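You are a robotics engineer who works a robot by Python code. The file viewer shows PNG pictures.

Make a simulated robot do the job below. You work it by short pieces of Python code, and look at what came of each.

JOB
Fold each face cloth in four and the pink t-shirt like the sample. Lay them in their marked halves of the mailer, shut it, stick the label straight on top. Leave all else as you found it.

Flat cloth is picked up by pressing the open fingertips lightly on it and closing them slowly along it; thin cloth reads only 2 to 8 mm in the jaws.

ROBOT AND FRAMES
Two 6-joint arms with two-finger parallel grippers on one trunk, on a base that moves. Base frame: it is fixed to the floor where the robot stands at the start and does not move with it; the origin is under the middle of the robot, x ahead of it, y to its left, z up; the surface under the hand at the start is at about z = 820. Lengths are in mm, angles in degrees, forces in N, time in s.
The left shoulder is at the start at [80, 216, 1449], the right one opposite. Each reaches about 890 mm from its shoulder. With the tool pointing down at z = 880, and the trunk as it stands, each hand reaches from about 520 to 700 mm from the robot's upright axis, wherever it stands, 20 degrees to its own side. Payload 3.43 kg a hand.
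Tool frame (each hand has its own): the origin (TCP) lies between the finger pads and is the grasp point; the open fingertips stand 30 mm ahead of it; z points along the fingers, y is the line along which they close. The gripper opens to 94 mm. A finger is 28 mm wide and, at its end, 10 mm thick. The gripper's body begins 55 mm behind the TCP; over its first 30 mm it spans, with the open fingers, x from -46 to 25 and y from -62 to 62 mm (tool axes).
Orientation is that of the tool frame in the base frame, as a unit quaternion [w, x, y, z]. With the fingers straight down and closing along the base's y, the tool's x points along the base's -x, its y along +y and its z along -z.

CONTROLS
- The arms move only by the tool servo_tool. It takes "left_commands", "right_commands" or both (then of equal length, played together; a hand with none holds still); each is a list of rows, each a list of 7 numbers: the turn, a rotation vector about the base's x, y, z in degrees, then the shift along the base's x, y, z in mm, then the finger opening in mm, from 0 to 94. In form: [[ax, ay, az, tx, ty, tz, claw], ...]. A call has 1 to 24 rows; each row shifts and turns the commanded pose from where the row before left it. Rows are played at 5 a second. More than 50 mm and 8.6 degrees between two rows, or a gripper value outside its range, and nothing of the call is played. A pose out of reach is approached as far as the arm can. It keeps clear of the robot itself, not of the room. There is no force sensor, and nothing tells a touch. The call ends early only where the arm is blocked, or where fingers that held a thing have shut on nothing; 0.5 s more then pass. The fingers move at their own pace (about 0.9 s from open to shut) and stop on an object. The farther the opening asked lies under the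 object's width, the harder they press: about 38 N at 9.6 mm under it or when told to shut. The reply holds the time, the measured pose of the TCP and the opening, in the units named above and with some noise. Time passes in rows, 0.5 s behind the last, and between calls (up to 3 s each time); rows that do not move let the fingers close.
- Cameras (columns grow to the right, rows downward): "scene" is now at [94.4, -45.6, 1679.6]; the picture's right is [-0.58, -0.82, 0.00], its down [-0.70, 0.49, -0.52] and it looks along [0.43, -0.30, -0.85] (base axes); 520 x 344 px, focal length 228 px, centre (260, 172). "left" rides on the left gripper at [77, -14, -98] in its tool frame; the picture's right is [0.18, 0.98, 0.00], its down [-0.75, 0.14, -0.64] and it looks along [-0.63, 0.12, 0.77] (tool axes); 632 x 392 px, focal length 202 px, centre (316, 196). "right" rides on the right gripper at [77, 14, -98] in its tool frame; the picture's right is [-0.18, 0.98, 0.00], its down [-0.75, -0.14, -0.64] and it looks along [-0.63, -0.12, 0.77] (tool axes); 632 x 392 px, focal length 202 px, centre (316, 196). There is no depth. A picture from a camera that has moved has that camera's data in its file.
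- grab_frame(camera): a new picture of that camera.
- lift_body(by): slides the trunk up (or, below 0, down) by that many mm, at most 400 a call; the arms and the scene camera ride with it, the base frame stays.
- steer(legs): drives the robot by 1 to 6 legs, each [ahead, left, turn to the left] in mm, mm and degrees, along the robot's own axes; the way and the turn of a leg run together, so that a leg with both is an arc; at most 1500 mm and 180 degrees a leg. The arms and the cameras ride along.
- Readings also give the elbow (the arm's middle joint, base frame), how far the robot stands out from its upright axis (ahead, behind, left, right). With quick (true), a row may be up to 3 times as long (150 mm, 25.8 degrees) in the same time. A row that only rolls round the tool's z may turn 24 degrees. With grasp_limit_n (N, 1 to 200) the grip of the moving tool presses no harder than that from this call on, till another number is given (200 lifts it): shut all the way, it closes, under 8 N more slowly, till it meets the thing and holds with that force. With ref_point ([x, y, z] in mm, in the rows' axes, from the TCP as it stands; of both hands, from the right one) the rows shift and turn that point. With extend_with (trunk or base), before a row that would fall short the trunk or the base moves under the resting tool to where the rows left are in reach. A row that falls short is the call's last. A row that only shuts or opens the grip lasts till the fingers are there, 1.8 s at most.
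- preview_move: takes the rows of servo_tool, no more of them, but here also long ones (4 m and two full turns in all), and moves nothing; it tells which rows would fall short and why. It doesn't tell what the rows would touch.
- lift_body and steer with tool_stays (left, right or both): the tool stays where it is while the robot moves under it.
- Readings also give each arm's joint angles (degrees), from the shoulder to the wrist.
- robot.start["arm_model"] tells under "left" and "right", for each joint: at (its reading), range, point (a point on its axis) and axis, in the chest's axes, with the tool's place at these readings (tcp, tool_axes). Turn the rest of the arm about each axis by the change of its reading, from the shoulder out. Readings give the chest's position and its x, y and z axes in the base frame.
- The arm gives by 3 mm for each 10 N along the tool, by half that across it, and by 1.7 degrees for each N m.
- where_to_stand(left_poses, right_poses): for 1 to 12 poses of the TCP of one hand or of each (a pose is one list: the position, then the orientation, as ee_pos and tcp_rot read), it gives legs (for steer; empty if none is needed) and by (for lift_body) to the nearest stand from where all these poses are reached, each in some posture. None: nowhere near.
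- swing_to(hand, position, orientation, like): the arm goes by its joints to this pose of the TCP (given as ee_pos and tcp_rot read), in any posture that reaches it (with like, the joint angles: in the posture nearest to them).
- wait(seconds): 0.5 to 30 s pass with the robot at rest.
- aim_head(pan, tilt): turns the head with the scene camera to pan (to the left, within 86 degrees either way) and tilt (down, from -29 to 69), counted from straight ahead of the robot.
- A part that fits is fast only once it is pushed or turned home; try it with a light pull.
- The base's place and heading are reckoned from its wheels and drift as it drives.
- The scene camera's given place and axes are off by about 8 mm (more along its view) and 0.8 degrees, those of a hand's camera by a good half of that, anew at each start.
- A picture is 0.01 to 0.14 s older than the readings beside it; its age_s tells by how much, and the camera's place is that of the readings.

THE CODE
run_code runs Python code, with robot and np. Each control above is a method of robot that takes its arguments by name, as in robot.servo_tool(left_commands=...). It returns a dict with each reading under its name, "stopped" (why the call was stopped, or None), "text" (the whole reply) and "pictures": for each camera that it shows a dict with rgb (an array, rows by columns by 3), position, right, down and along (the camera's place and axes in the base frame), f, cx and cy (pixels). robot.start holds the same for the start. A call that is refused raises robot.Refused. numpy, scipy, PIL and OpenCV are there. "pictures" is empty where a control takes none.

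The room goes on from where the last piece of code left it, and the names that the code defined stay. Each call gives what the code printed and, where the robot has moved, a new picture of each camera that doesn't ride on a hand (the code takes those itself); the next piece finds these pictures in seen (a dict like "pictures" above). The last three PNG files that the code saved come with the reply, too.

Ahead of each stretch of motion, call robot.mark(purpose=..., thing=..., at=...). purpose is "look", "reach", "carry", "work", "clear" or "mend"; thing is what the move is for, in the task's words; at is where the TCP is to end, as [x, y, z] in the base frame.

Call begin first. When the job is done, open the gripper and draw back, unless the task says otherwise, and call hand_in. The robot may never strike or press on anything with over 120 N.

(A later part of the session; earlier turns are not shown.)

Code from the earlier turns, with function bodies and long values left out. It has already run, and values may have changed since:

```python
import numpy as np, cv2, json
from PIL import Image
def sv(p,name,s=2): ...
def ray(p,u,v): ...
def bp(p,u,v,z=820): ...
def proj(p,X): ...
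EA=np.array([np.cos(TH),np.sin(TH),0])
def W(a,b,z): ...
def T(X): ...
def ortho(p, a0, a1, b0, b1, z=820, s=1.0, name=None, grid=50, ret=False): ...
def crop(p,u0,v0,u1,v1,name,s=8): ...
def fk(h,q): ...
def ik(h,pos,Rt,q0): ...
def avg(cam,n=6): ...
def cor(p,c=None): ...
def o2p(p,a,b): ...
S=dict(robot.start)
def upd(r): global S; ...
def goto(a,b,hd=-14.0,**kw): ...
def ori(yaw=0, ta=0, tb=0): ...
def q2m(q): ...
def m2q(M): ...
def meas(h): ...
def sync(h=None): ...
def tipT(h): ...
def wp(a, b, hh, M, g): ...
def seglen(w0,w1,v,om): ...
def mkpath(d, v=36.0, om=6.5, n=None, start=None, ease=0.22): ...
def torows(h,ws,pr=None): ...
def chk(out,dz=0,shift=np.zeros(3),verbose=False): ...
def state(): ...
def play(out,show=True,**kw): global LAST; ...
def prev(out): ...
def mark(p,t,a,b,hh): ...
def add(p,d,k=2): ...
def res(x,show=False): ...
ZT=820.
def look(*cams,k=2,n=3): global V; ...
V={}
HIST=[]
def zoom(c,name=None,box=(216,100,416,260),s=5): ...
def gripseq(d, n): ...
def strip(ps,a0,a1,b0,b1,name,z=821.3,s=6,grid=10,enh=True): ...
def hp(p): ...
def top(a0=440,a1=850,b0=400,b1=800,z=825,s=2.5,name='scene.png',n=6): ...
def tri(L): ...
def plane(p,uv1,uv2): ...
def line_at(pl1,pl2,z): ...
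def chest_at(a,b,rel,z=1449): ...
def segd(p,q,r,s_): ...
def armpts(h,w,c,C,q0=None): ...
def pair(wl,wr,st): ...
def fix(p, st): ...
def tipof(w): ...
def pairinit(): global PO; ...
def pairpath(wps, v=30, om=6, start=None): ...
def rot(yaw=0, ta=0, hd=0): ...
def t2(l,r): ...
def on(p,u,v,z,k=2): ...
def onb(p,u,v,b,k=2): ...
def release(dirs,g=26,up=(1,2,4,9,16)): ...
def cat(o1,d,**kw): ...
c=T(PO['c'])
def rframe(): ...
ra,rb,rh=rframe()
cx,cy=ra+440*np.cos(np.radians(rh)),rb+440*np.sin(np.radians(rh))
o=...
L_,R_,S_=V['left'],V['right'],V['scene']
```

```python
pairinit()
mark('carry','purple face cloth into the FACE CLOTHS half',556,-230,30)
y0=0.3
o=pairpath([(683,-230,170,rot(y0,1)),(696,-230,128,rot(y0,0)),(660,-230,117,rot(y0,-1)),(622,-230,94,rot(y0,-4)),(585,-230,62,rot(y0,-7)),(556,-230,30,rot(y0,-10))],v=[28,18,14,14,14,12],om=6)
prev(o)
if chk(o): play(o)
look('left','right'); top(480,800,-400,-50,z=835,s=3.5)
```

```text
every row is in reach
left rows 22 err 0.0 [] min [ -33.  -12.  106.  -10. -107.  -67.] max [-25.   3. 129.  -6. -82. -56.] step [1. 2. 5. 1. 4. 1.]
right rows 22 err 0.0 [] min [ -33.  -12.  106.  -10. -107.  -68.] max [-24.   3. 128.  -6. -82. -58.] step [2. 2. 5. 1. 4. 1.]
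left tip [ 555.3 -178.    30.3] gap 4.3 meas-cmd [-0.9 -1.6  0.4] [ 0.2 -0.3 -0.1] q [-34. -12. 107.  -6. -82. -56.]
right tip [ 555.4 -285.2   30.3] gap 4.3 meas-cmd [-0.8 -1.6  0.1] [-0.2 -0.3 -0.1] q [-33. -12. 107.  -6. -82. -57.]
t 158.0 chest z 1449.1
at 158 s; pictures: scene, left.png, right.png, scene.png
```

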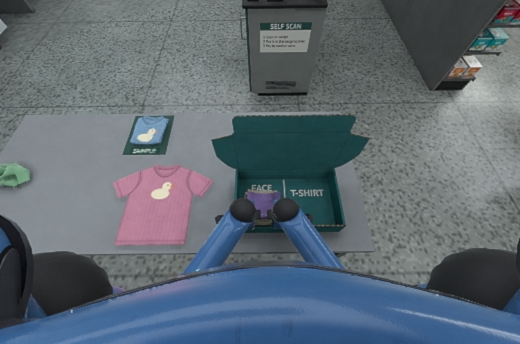

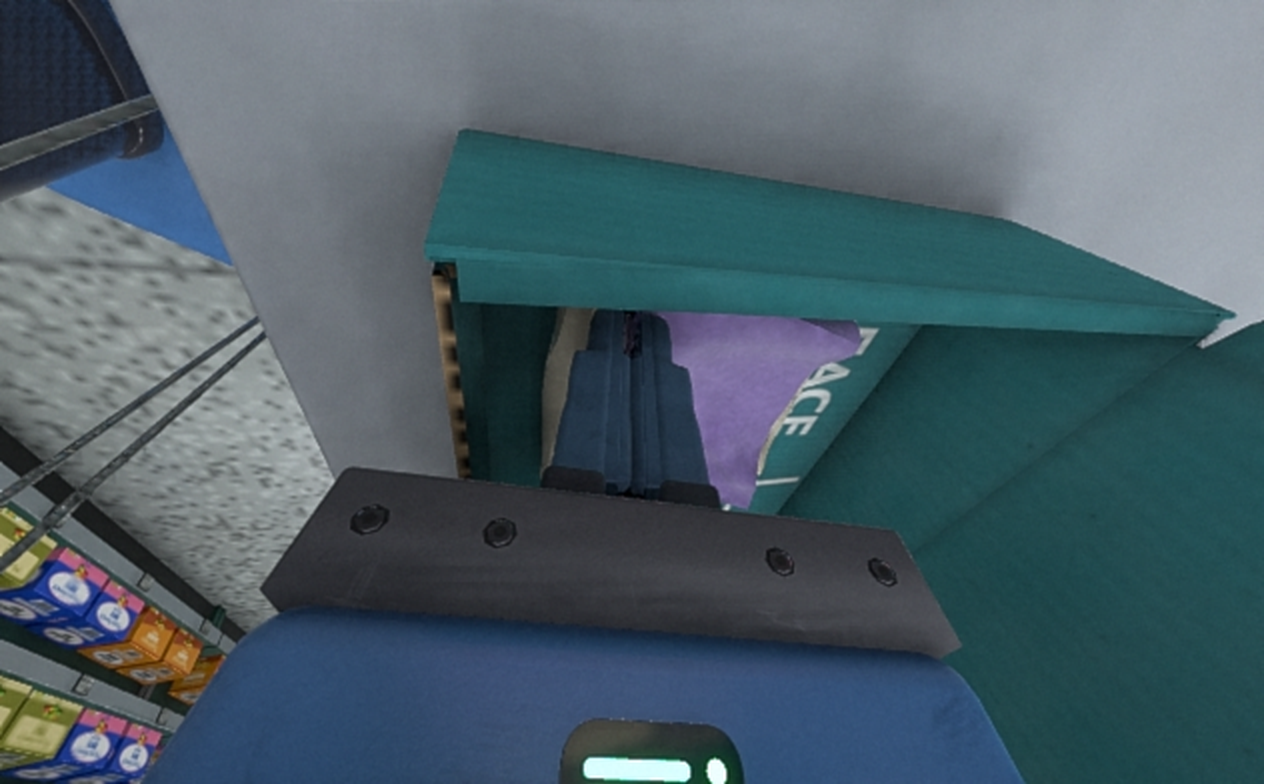

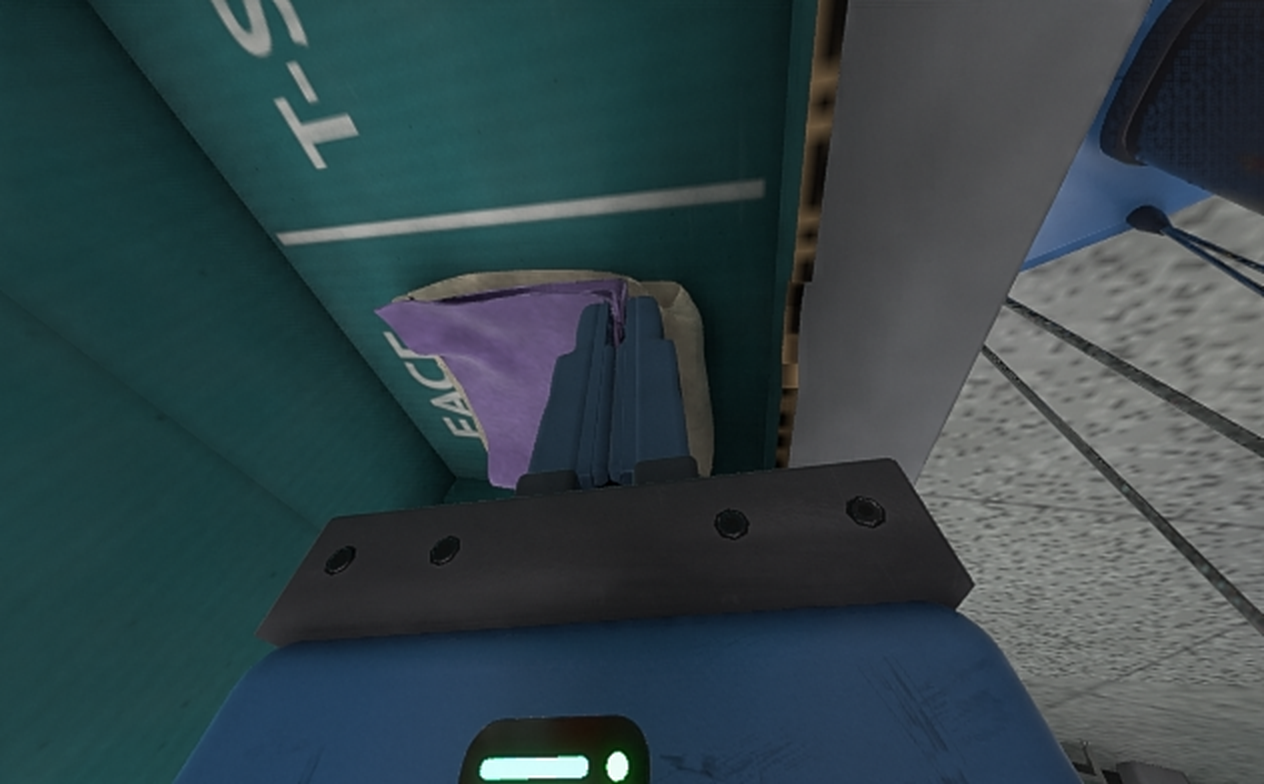

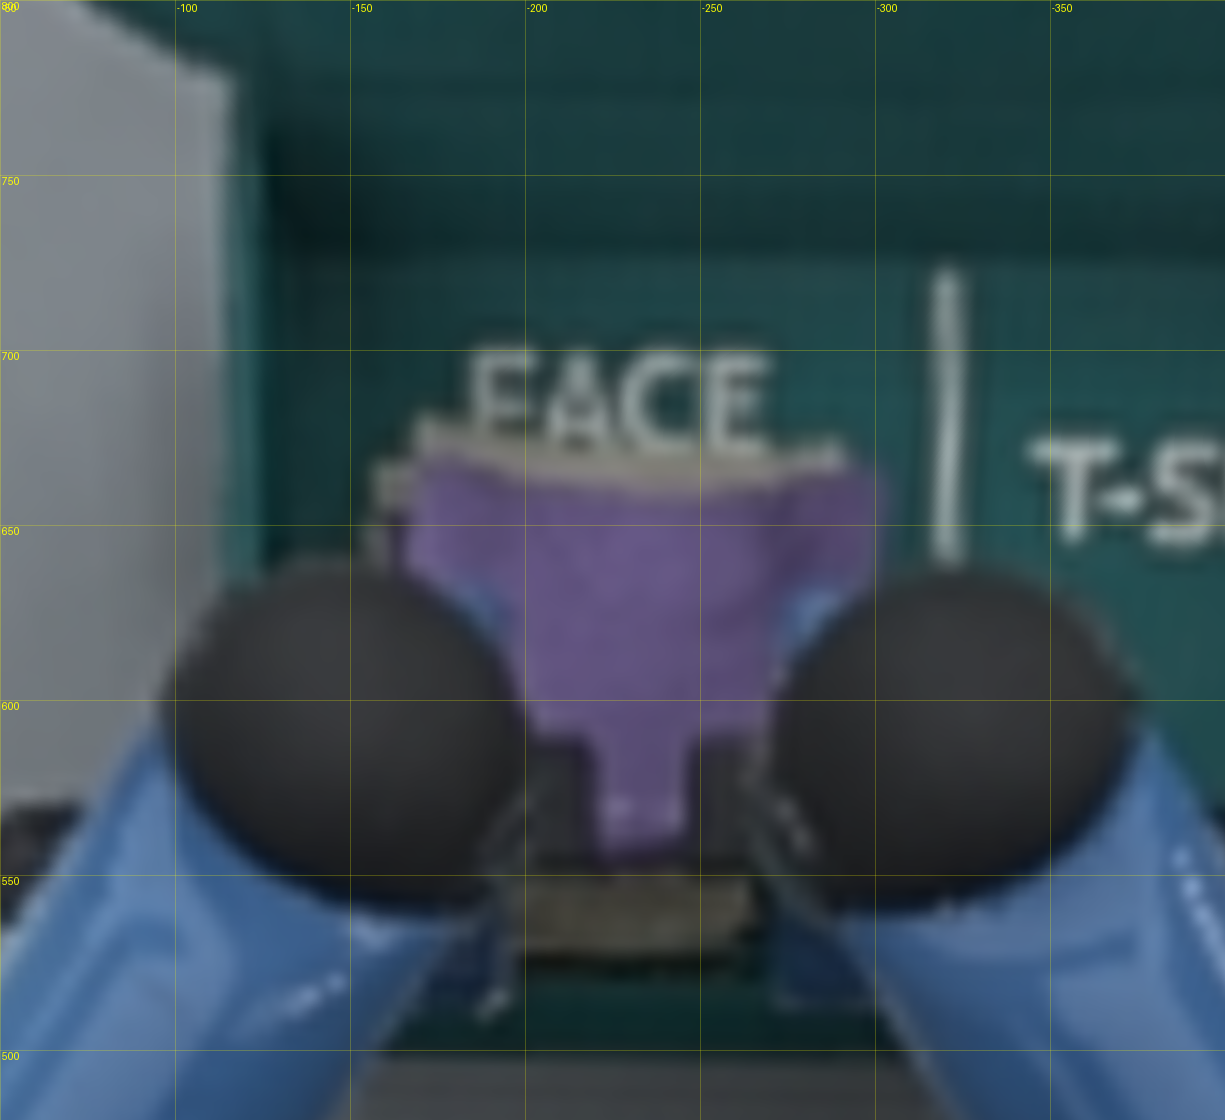

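```python
zoom('right',box=(176,120,336,210),s=9); zoom('left',box=(300,140,460,260),s=8)
```

```text
at 158 s; pictures: right.png, left.png
```

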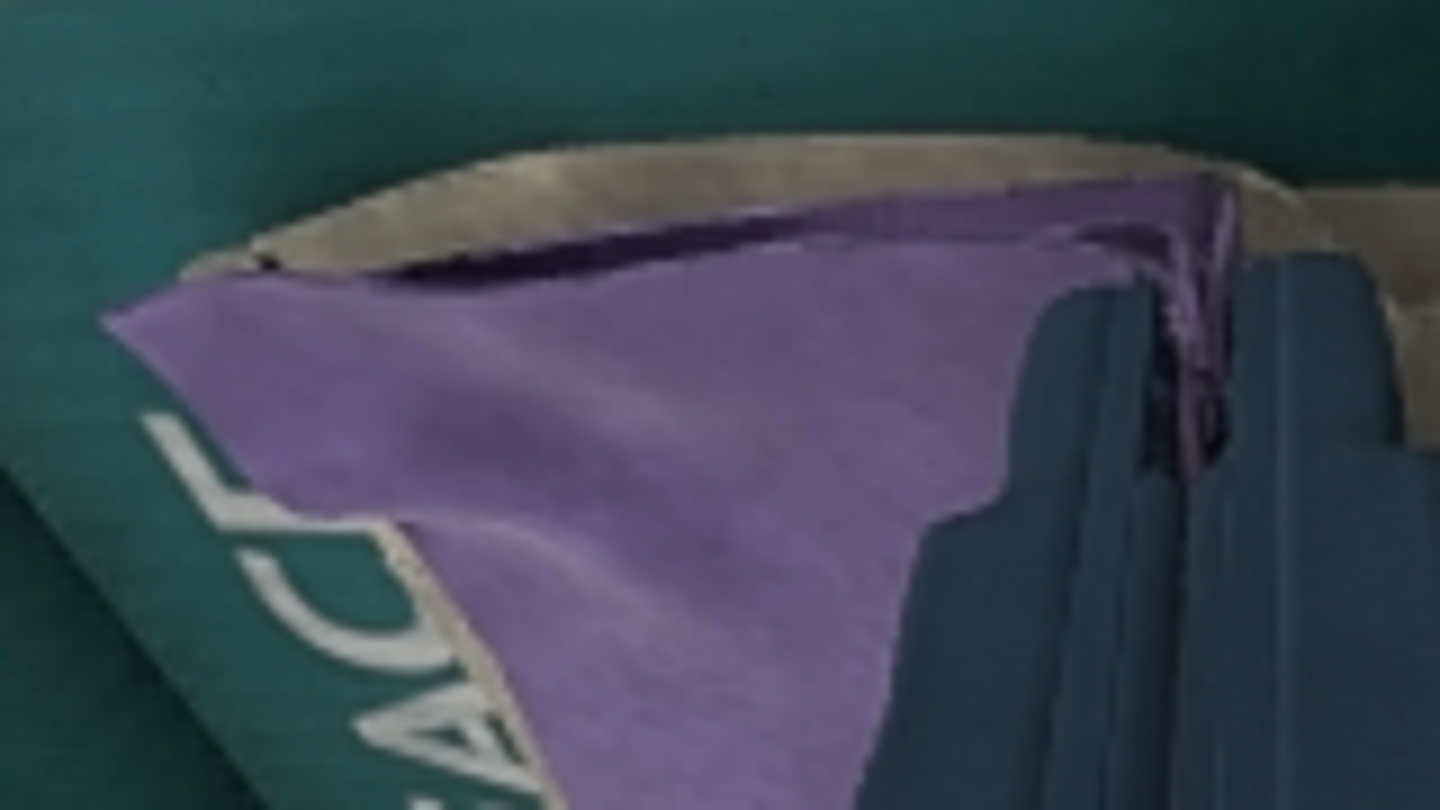

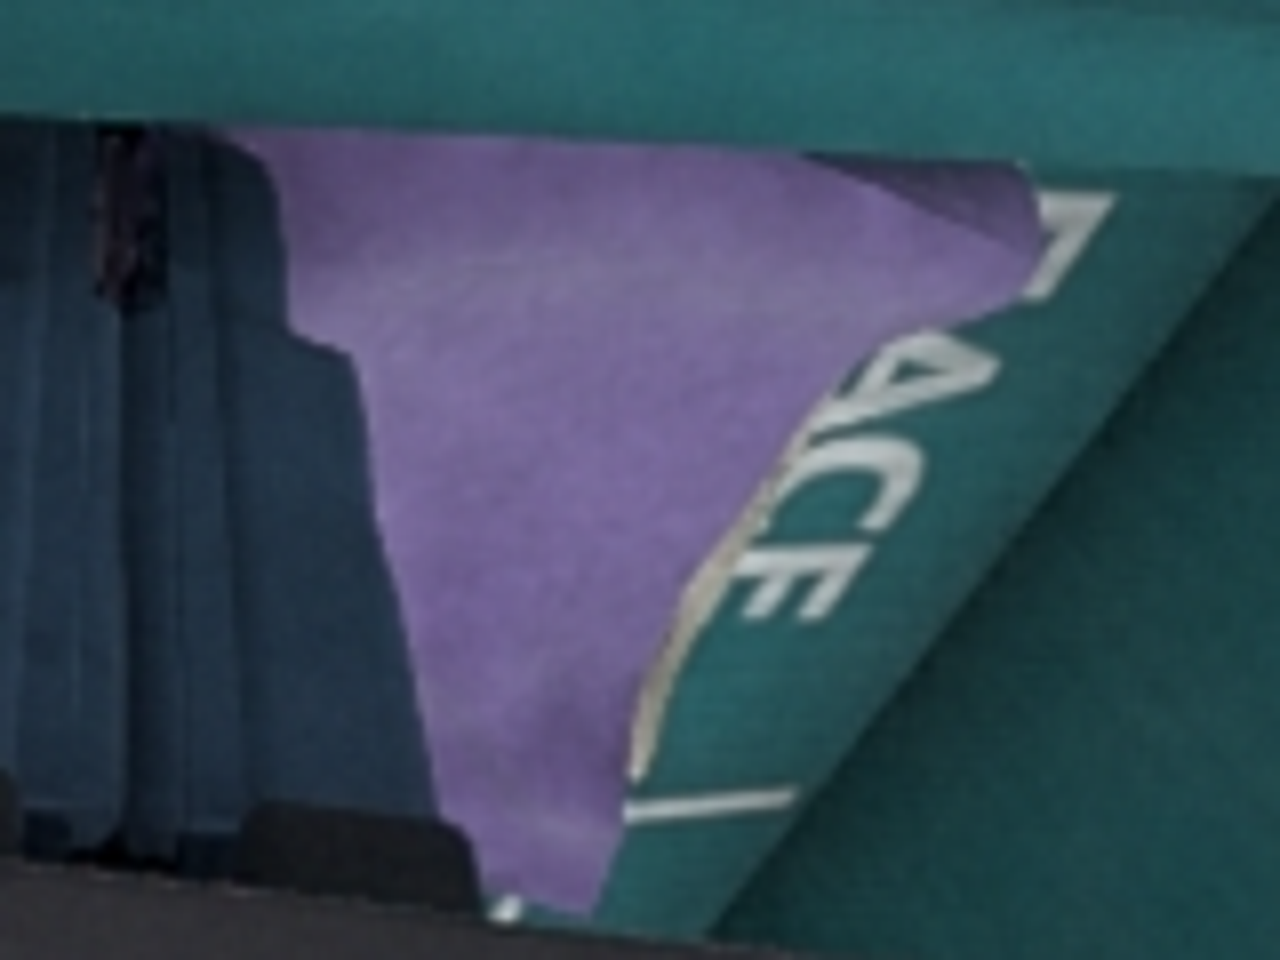

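```python
p=V['right']
for z in (835,845): print([on(p,176+u/9,120+v/9,z,1).tolist() for u,v in [(1225,180),(800,208),(390,275),(103,320),(185,275)]])
mark('clear','purple face cloth',610,-110,132)
o=release(dict(left=(-1,0),right=(-1,0)))
o=cat(o,dict(left=[wp(555,-176,76,ori(-90,12),34),wp(575,-168,116,ori(-90,12),42),wp(610,-105,132,ori(-90,12),46)],right=[wp(555,-284,76,ori(90,12),34),wp(575,-292,116,ori(90,12),42),wp(610,-362,132,ori(90,12),46)]),v=28)
if chk(o): play(o)
zoom('right',box=(256,130,416,240),s=8); look('left'); top(480,800,-400,-50,z=835,s=3.5)
```

```text
[[557.4, -297.4, 835.0], [597.3, -296.9, 835.0], [645.1, -292.0, 835.0], [685.1, -288.1, 835.0], [670.4, -293.0, 835.0]]
[[553.7, -302.5, 845.0], [590.5, -302.0, 845.0], [634.7, -297.5, 845.0], [671.6, -293.9, 845.0], [658.0, -298.4, 845.0]]
left rows 12 err 0.0 [] min [ -34.  -13.  107.   -7. -103.  -74.] max [-17.  -5. 119.  -4. -82. -56.] step [5. 2. 3. 1. 6. 5.]
right rows 12 err 0.0 [] min [ -34.  -13.  107.   -6. -103.  -76.] max [-16.  -5. 119.  -3. -82. -57.] step [5. 2. 3. 1. 6. 5.]
left tip [ 609.1 -106.1  132.9] gap 44.3 meas-cmd [-0.9 -1.2  0.9] [ 0.3  0.  -0.1] q [ -17.   -5.  119.   -4. -103.  -74.]
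right tip [ 609.2 -363.3  132. ] gap 44.3 meas-cmd [-0.9 -1.3 -0. ] [ 0.1 -0.  -0.1] q [ -15.   -5.  119.   -3. -103.  -76.]
t 160.9 chest z 1449.1
at 161 s; pictures: scene, right.png, left.png, scene.png
```

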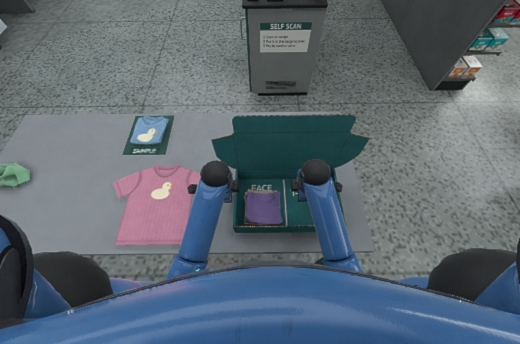

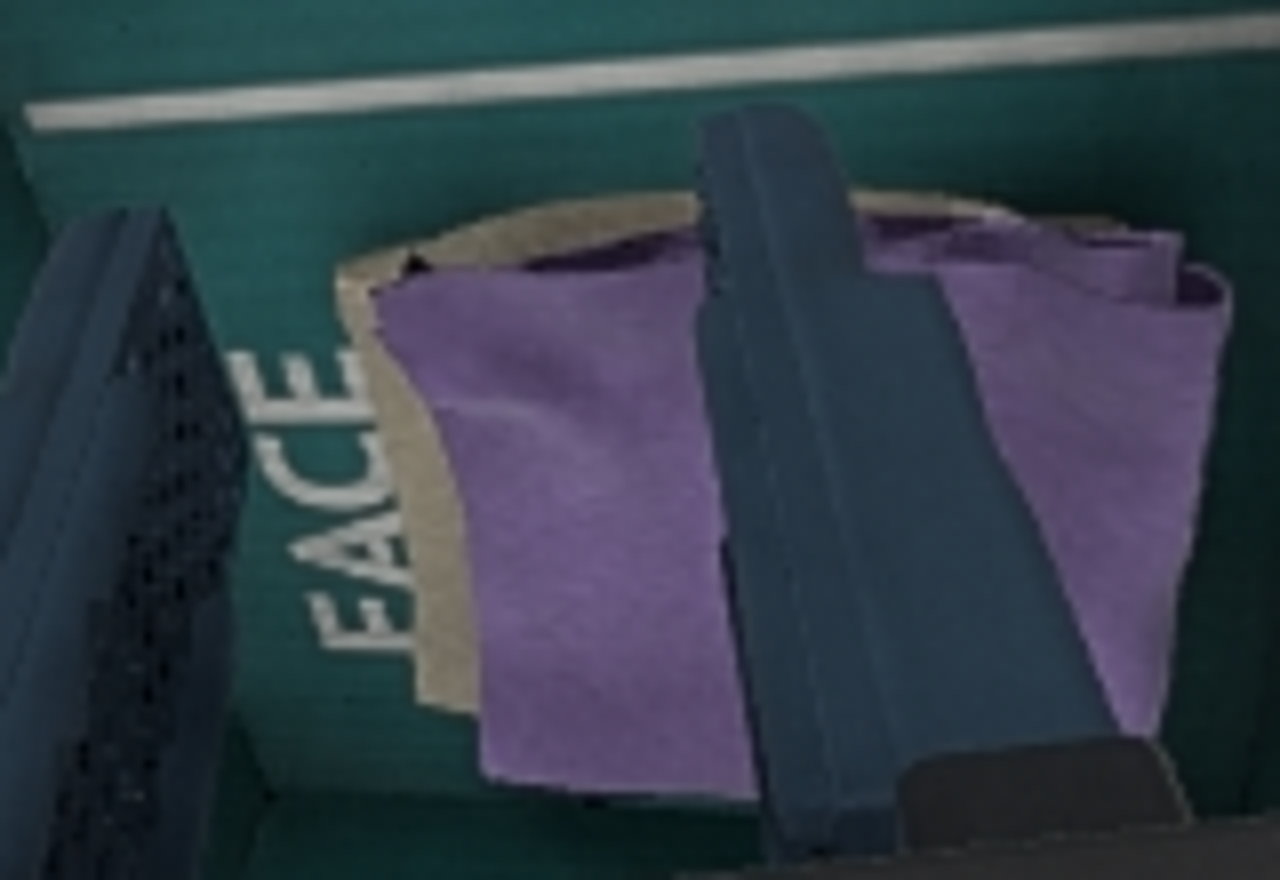

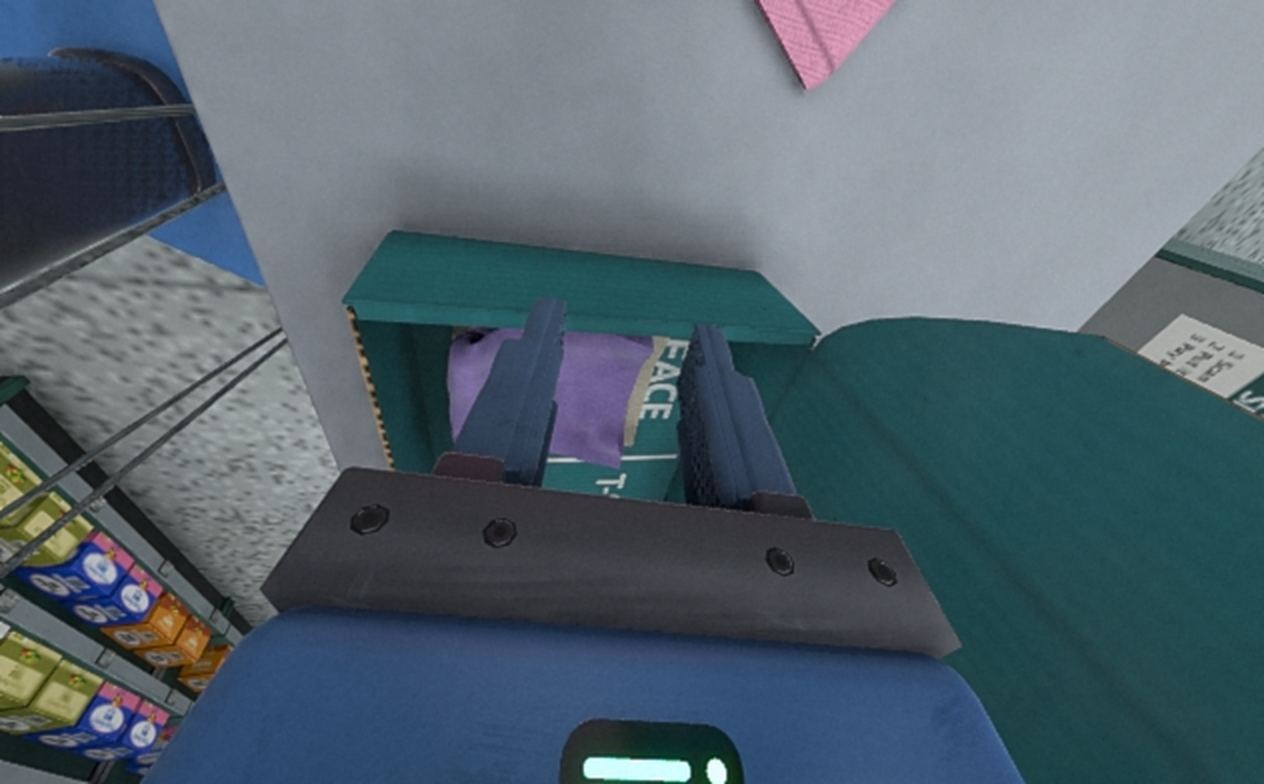

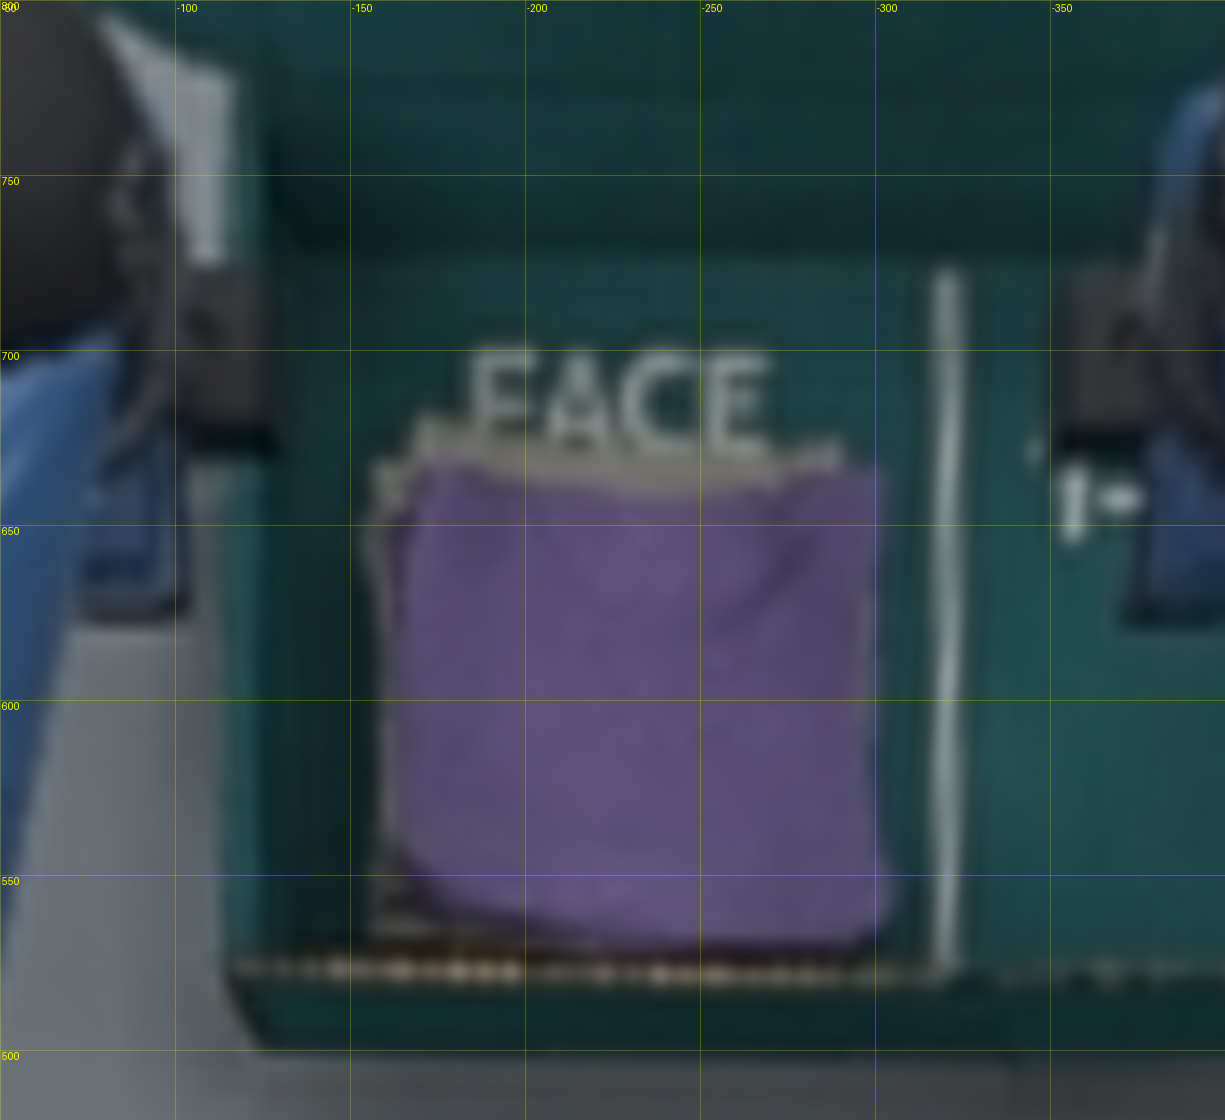

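```python
Rs=[p for p in HIST if p['cam']=='right']
print(tri([(Rs[-2],176+103/9,120+320/9),(Rs[-1],256+375/8,130+293/8),(V['left'],619/2,466/2)]))
print('crease',tri([(Rs[-1],256+1225/8,130+305/8),(V['scene'],*proj(cor(V['scene']),W(535,-303,835)))]))
print('cream corner',tri([(Rs[-2],176+185/9,120+275/9),(Rs[-1],256+338/8,130+268/8),(V['left'],634/2,446/2)]))
G=[]
for i,p in enumerate(HIST):
    if p['cam']=='scene': continue
    uv=proj(cor(p),W(785,870,845)); d=(W(785,870,845)-p['position'])
    if d@p['along']>0 and 0<uv[0]<632 and -20<uv[1]<392:
        hsv=cv2.cvtColor(p['rgb'],cv2.COLOR_RGB2HSV); u0,v0=int(max(0,uv[0]-70)),int(max(0,uv[1]-70))
        m=cv2.inRange(hsv[v0:v0+140,u0:u0+140],(50,50,110),(75,160,255)); G.append((int(m.sum()/255),i,uv.round().tolist(),T(p['position']).round().tolist()))
G.sort(reverse=True); print(G[:16])
ims=[]
for n,i,uv,_ in G[:12]:
    p=HIST[i]; u0=int(np.clip(uv[0]-65,0,632-130)); v0=int(np.clip(uv[1]-60,0,392-120))
    im=cv2.resize(p['rgb'][v0:v0+120,u0:u0+130],None,fx=3,fy=3,interpolation=cv2.INTER_CUBIC); cv2.putText(im,str(i),(5,20),0,.7,(255,255,0),2); ims.append(im)
Image.fromarray(np.vstack([np.hstack(ims[k:k+4]) for k in (0,4,8)])).save('g.png')
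```

```text
(array([ 658.8, -299.3,  852.8]), [[1.6, -0.9], [-0.2, 0.5], [0.3, 0.4]])
crease (array([ 527.5, -299.7,  863.3]), [[1.0, -0.6], [-0.2, -0.3]])
cream corner (array([ 673.3, -292.7,  833.5]), [[-1.2, -0.5], [-0.6, 0.5], [-0.8, -0.5]])
[(8671, 77, [43.0, 167.0], [849.0, 574.0, 1017.0]), (4919, 74, [520.0, 304.0], [581.0, 576.0, 948.0]), (4588, 53, [467.0, -4.0], [623.0, 819.0, 1077.0]), (4343, 60, [623.0, 19.0], [529.0, 812.0, 1044.0]), (3833, 76, [484.0, 251.0], [578.0, 574.0, 1013.0]), (3799, 42, [454.0, 52.0], [463.0, 675.0, 1169.0]), (3500, 12, [475.0, -9.0], [515.0, 808.0, 1028.0]), (2639, 21, [530.0, 24.0], [401.0, 816.0, 925.0]), (2499, 19, [529.0, 17.0], [404.0, 813.0, 931.0]), (2435, 15, [529.0, 17.0], [404.0, 813.0, 931.0]), (2148, 23, [490.0, 23.0], [374.0, 816.0, 974.0]), (1915, 28, [503.0, 315.0], [474.0, 464.0, 950.0]), (1837, 26, [495.0, 303.0], [473.0, 463.0, 974.0]), (1617, 29, [493.0, 304.0], [474.0, 463.0, 948.0]), (1518, 30, [487.0, 302.0], [474.0, 471.0, 947.0]), (1442, 33, [473.0, 280.0], [471.0, 476.0, 1017.0])]
at 161 s; pictures: g.png
```

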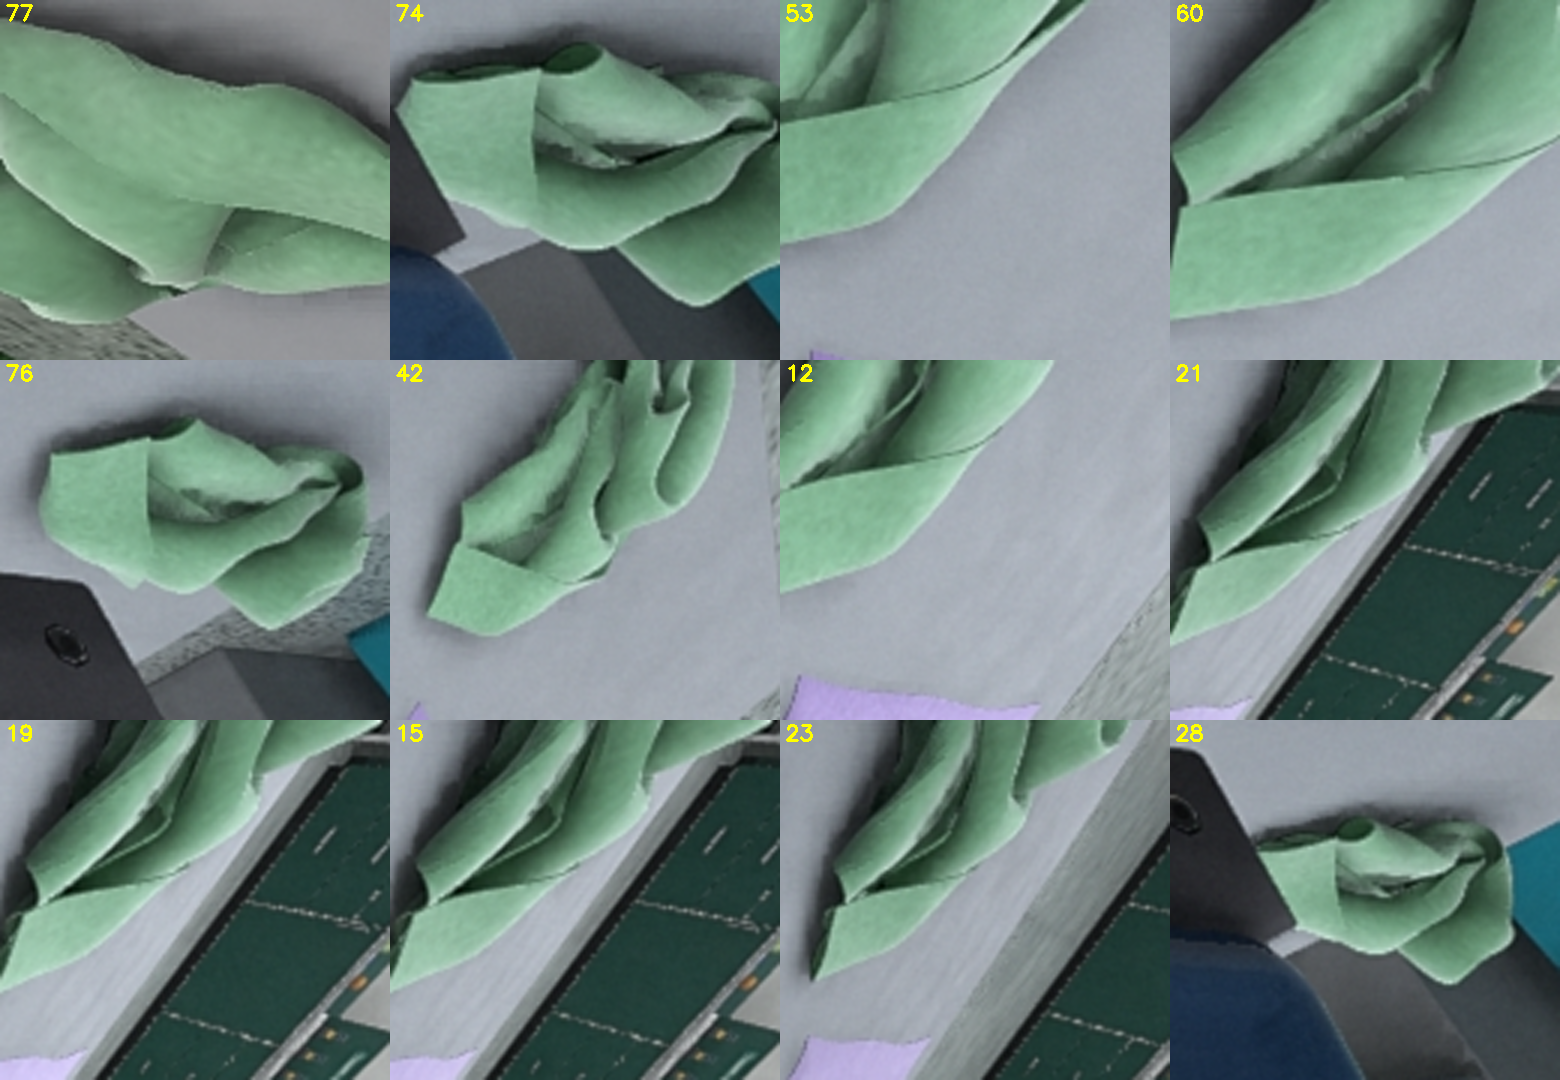

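```python
mark('reach','green face cloth',640,775,132)
r=goto(200,640,-14.2); sync(); state()
look('left','right'); top(650,950,720,1020,z=835,s=4)
```

```text
robot [193.8 644.    0. ] -14.4
left tip [618.5 764.5 132.6] gap 44.3 meas-cmd [0. 0. 0.] [0. 0. 0.] q [ -17.   -5.  119.   -4. -103.  -74.]
right tip [619.6 507.5 132.3] gap 44.3 meas-cmd [0. 0. 0.] [0. 0. 0.] q [ -16.   -5.  119.   -3. -103.  -76.]
t 166.2 chest z 1449.1
at 166 s; pictures: scene, left.png, right.png, scene.png
```

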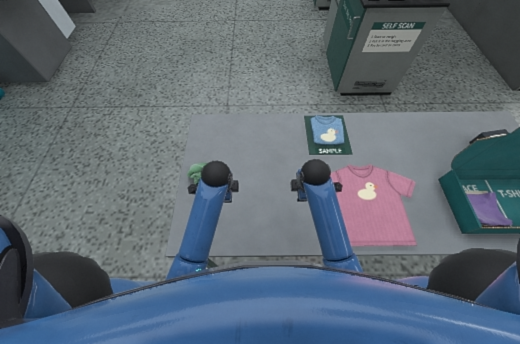

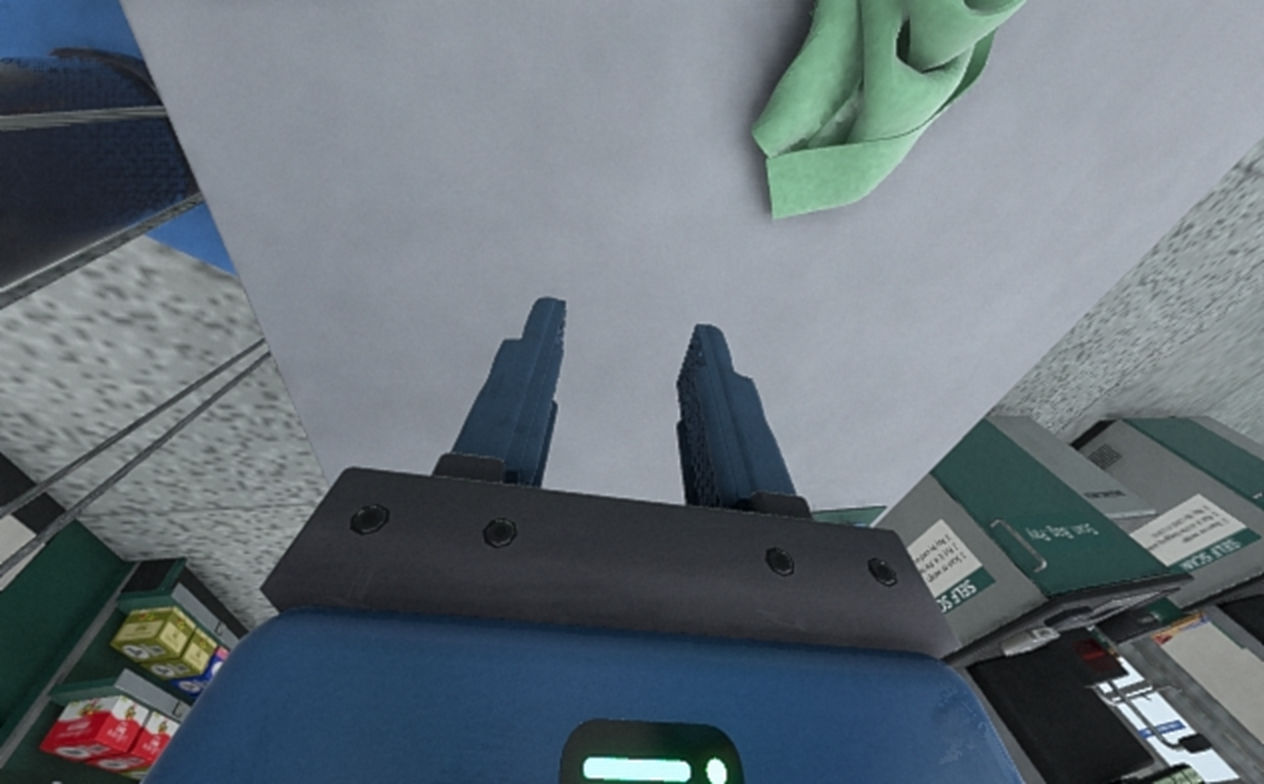

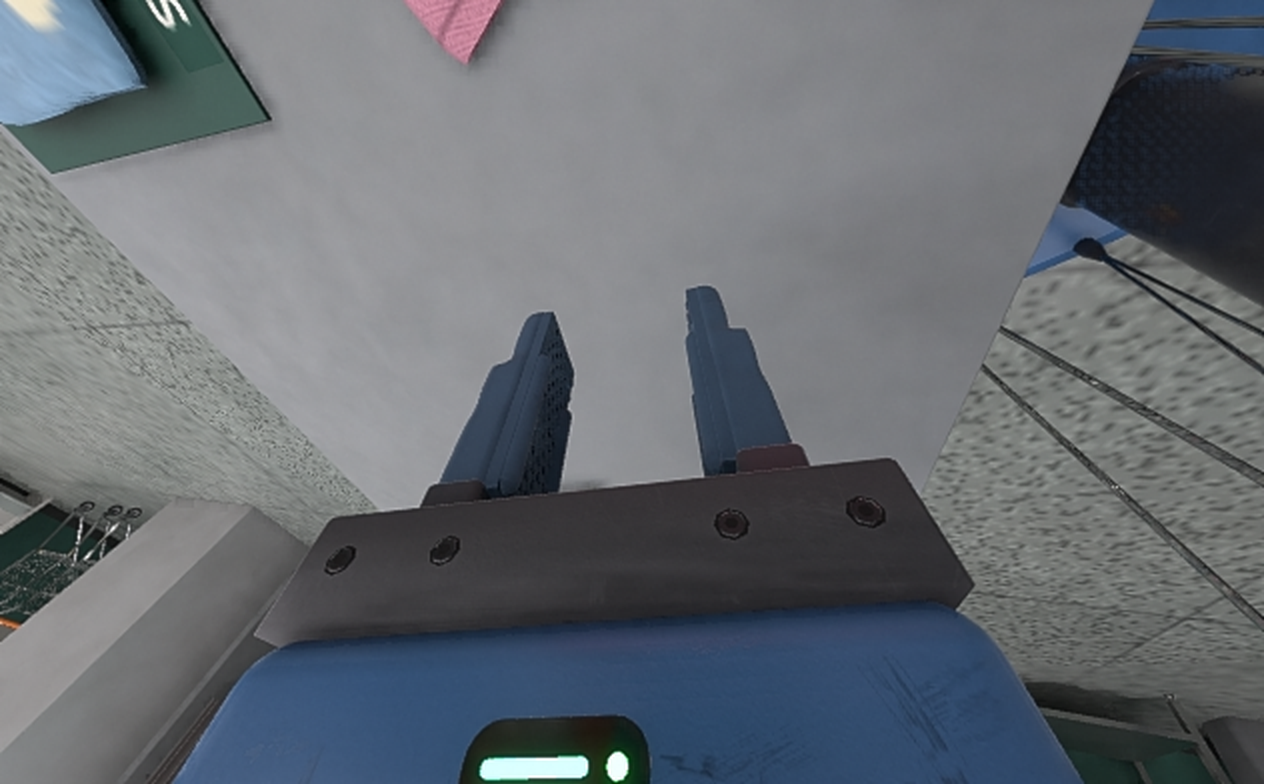

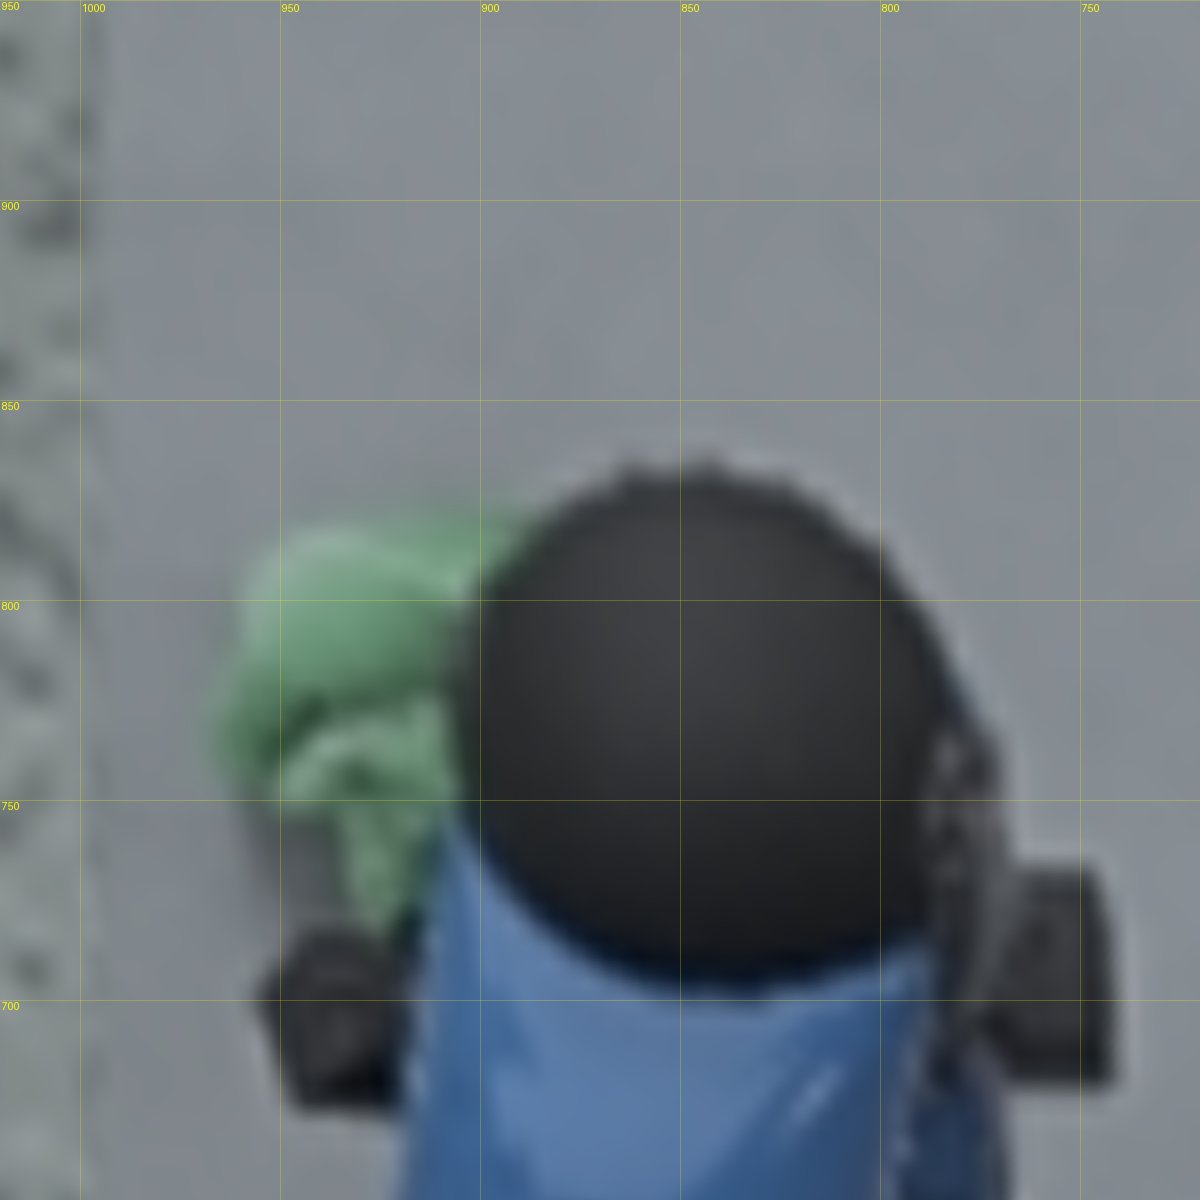

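```python
for i in range(52,80): print(i,HIST[i]['cam'],T(HIST[i]['position']).round(),end='; ')
print()
H=HIST; i66=[i for i in range(60,72) if H[i]['cam']=='left' and abs(T(H[i]['position'])[2]-1018)<6][0]; print(i66)
C1=tri([(H[53],766/2,93/2),(H[60],1012/2,138/2),(H[i66],810/2,85/2)]); print('C1',C1)
Fp=tri([(H[53],776/2,169/2),(H[60],996/2,213/2),(H[i66],822/2,191/2)]); print('F',Fp)
print('tube',tri([(H[53],748/2,60/2),(H[60],1005/2,101/2),(H[i66],785/2,38/2)]))
print('now',on(V['left'],765,158,C1[0][2]),on(V['left'],773,218,Fp[0][2]))
print('C1 st5',tri([(H[76],935/2,433/2),(H[77],270/2,379/2)]),'F',tri([(H[76],872/2,443/2),(H[77],297/2,341/2)]))
crop(H[74],440,240,600,370,'a.png',7); crop(H[77],0,100,170,230,'b.png',7); crop(V['left'],360,0,530,120,'c.png',7)
```

```text
52 scene [ 299. -232. 1733.]; 53 left [ 623.  819. 1077.]; 54 right [ 621.  421. 1077.]; 55 scene [ 343.  621. 1733.]; 56 left [829. 817. 950.]; 57 right [824. 418. 951.]; 58 left [815. 817. 950.]; 59 right [812. 419. 951.]; 60 left [ 529.  812. 1044.]; 61 right [ 526.  414. 1045.]; 62 scene [ 344.  622. 1678.]; 63 left [685. 812. 960.]; 64 right [692. 415. 960.]; 65 scene [ 343.  622. 1678.]; 66 left [ 683.  814. 1020.]; 67 right [ 687.  415. 1021.]; 68 scene [ 343.  622. 1678.]; 69 left [ 732.  793. 1014.]; 70 right [ 732.  434. 1015.]; 71 scene [ 344.  622. 1678.]; 72 right [ 751.  479. 1014.]; 73 scene [ 330.  380. 1678.]; 74 left [581. 576. 948.]; 75 right [850. 577. 950.]; 76 left [ 578.  574. 1013.]; 77 right [ 849.  574. 1017.]; 78 left [ 556.  -90. 1163.]; 79 right [ 554. -362. 1164.]; 
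66
C1 (array([729.8, 822.3, 829.7]), [[-0.2, 0.2], [-0.2, 0.4], [0.5, -0.8]])
F (array([750.7, 790.6, 828.1]), [[-0.1, -0.4], [-0.3, 0.6], [0.3, -0.2]])
tube (array([716.1, 833.3, 828.1]), [[-0.1, -0.2], [-1.0, 1.5], [0.8, -2.0]])
now [716.8 817.3 829.7] [737.8 785.8 828.1]
C1 st5 (array([735.4, 813.8, 831.5]), [[1.1, 0.8], [1.4, -0.7]]) F (array([755.2, 781.5, 828.5]), [[0.9, 0.6], [1.3, -0.6]])
at 166 s; pictures: a.png, b.png, c.png
```

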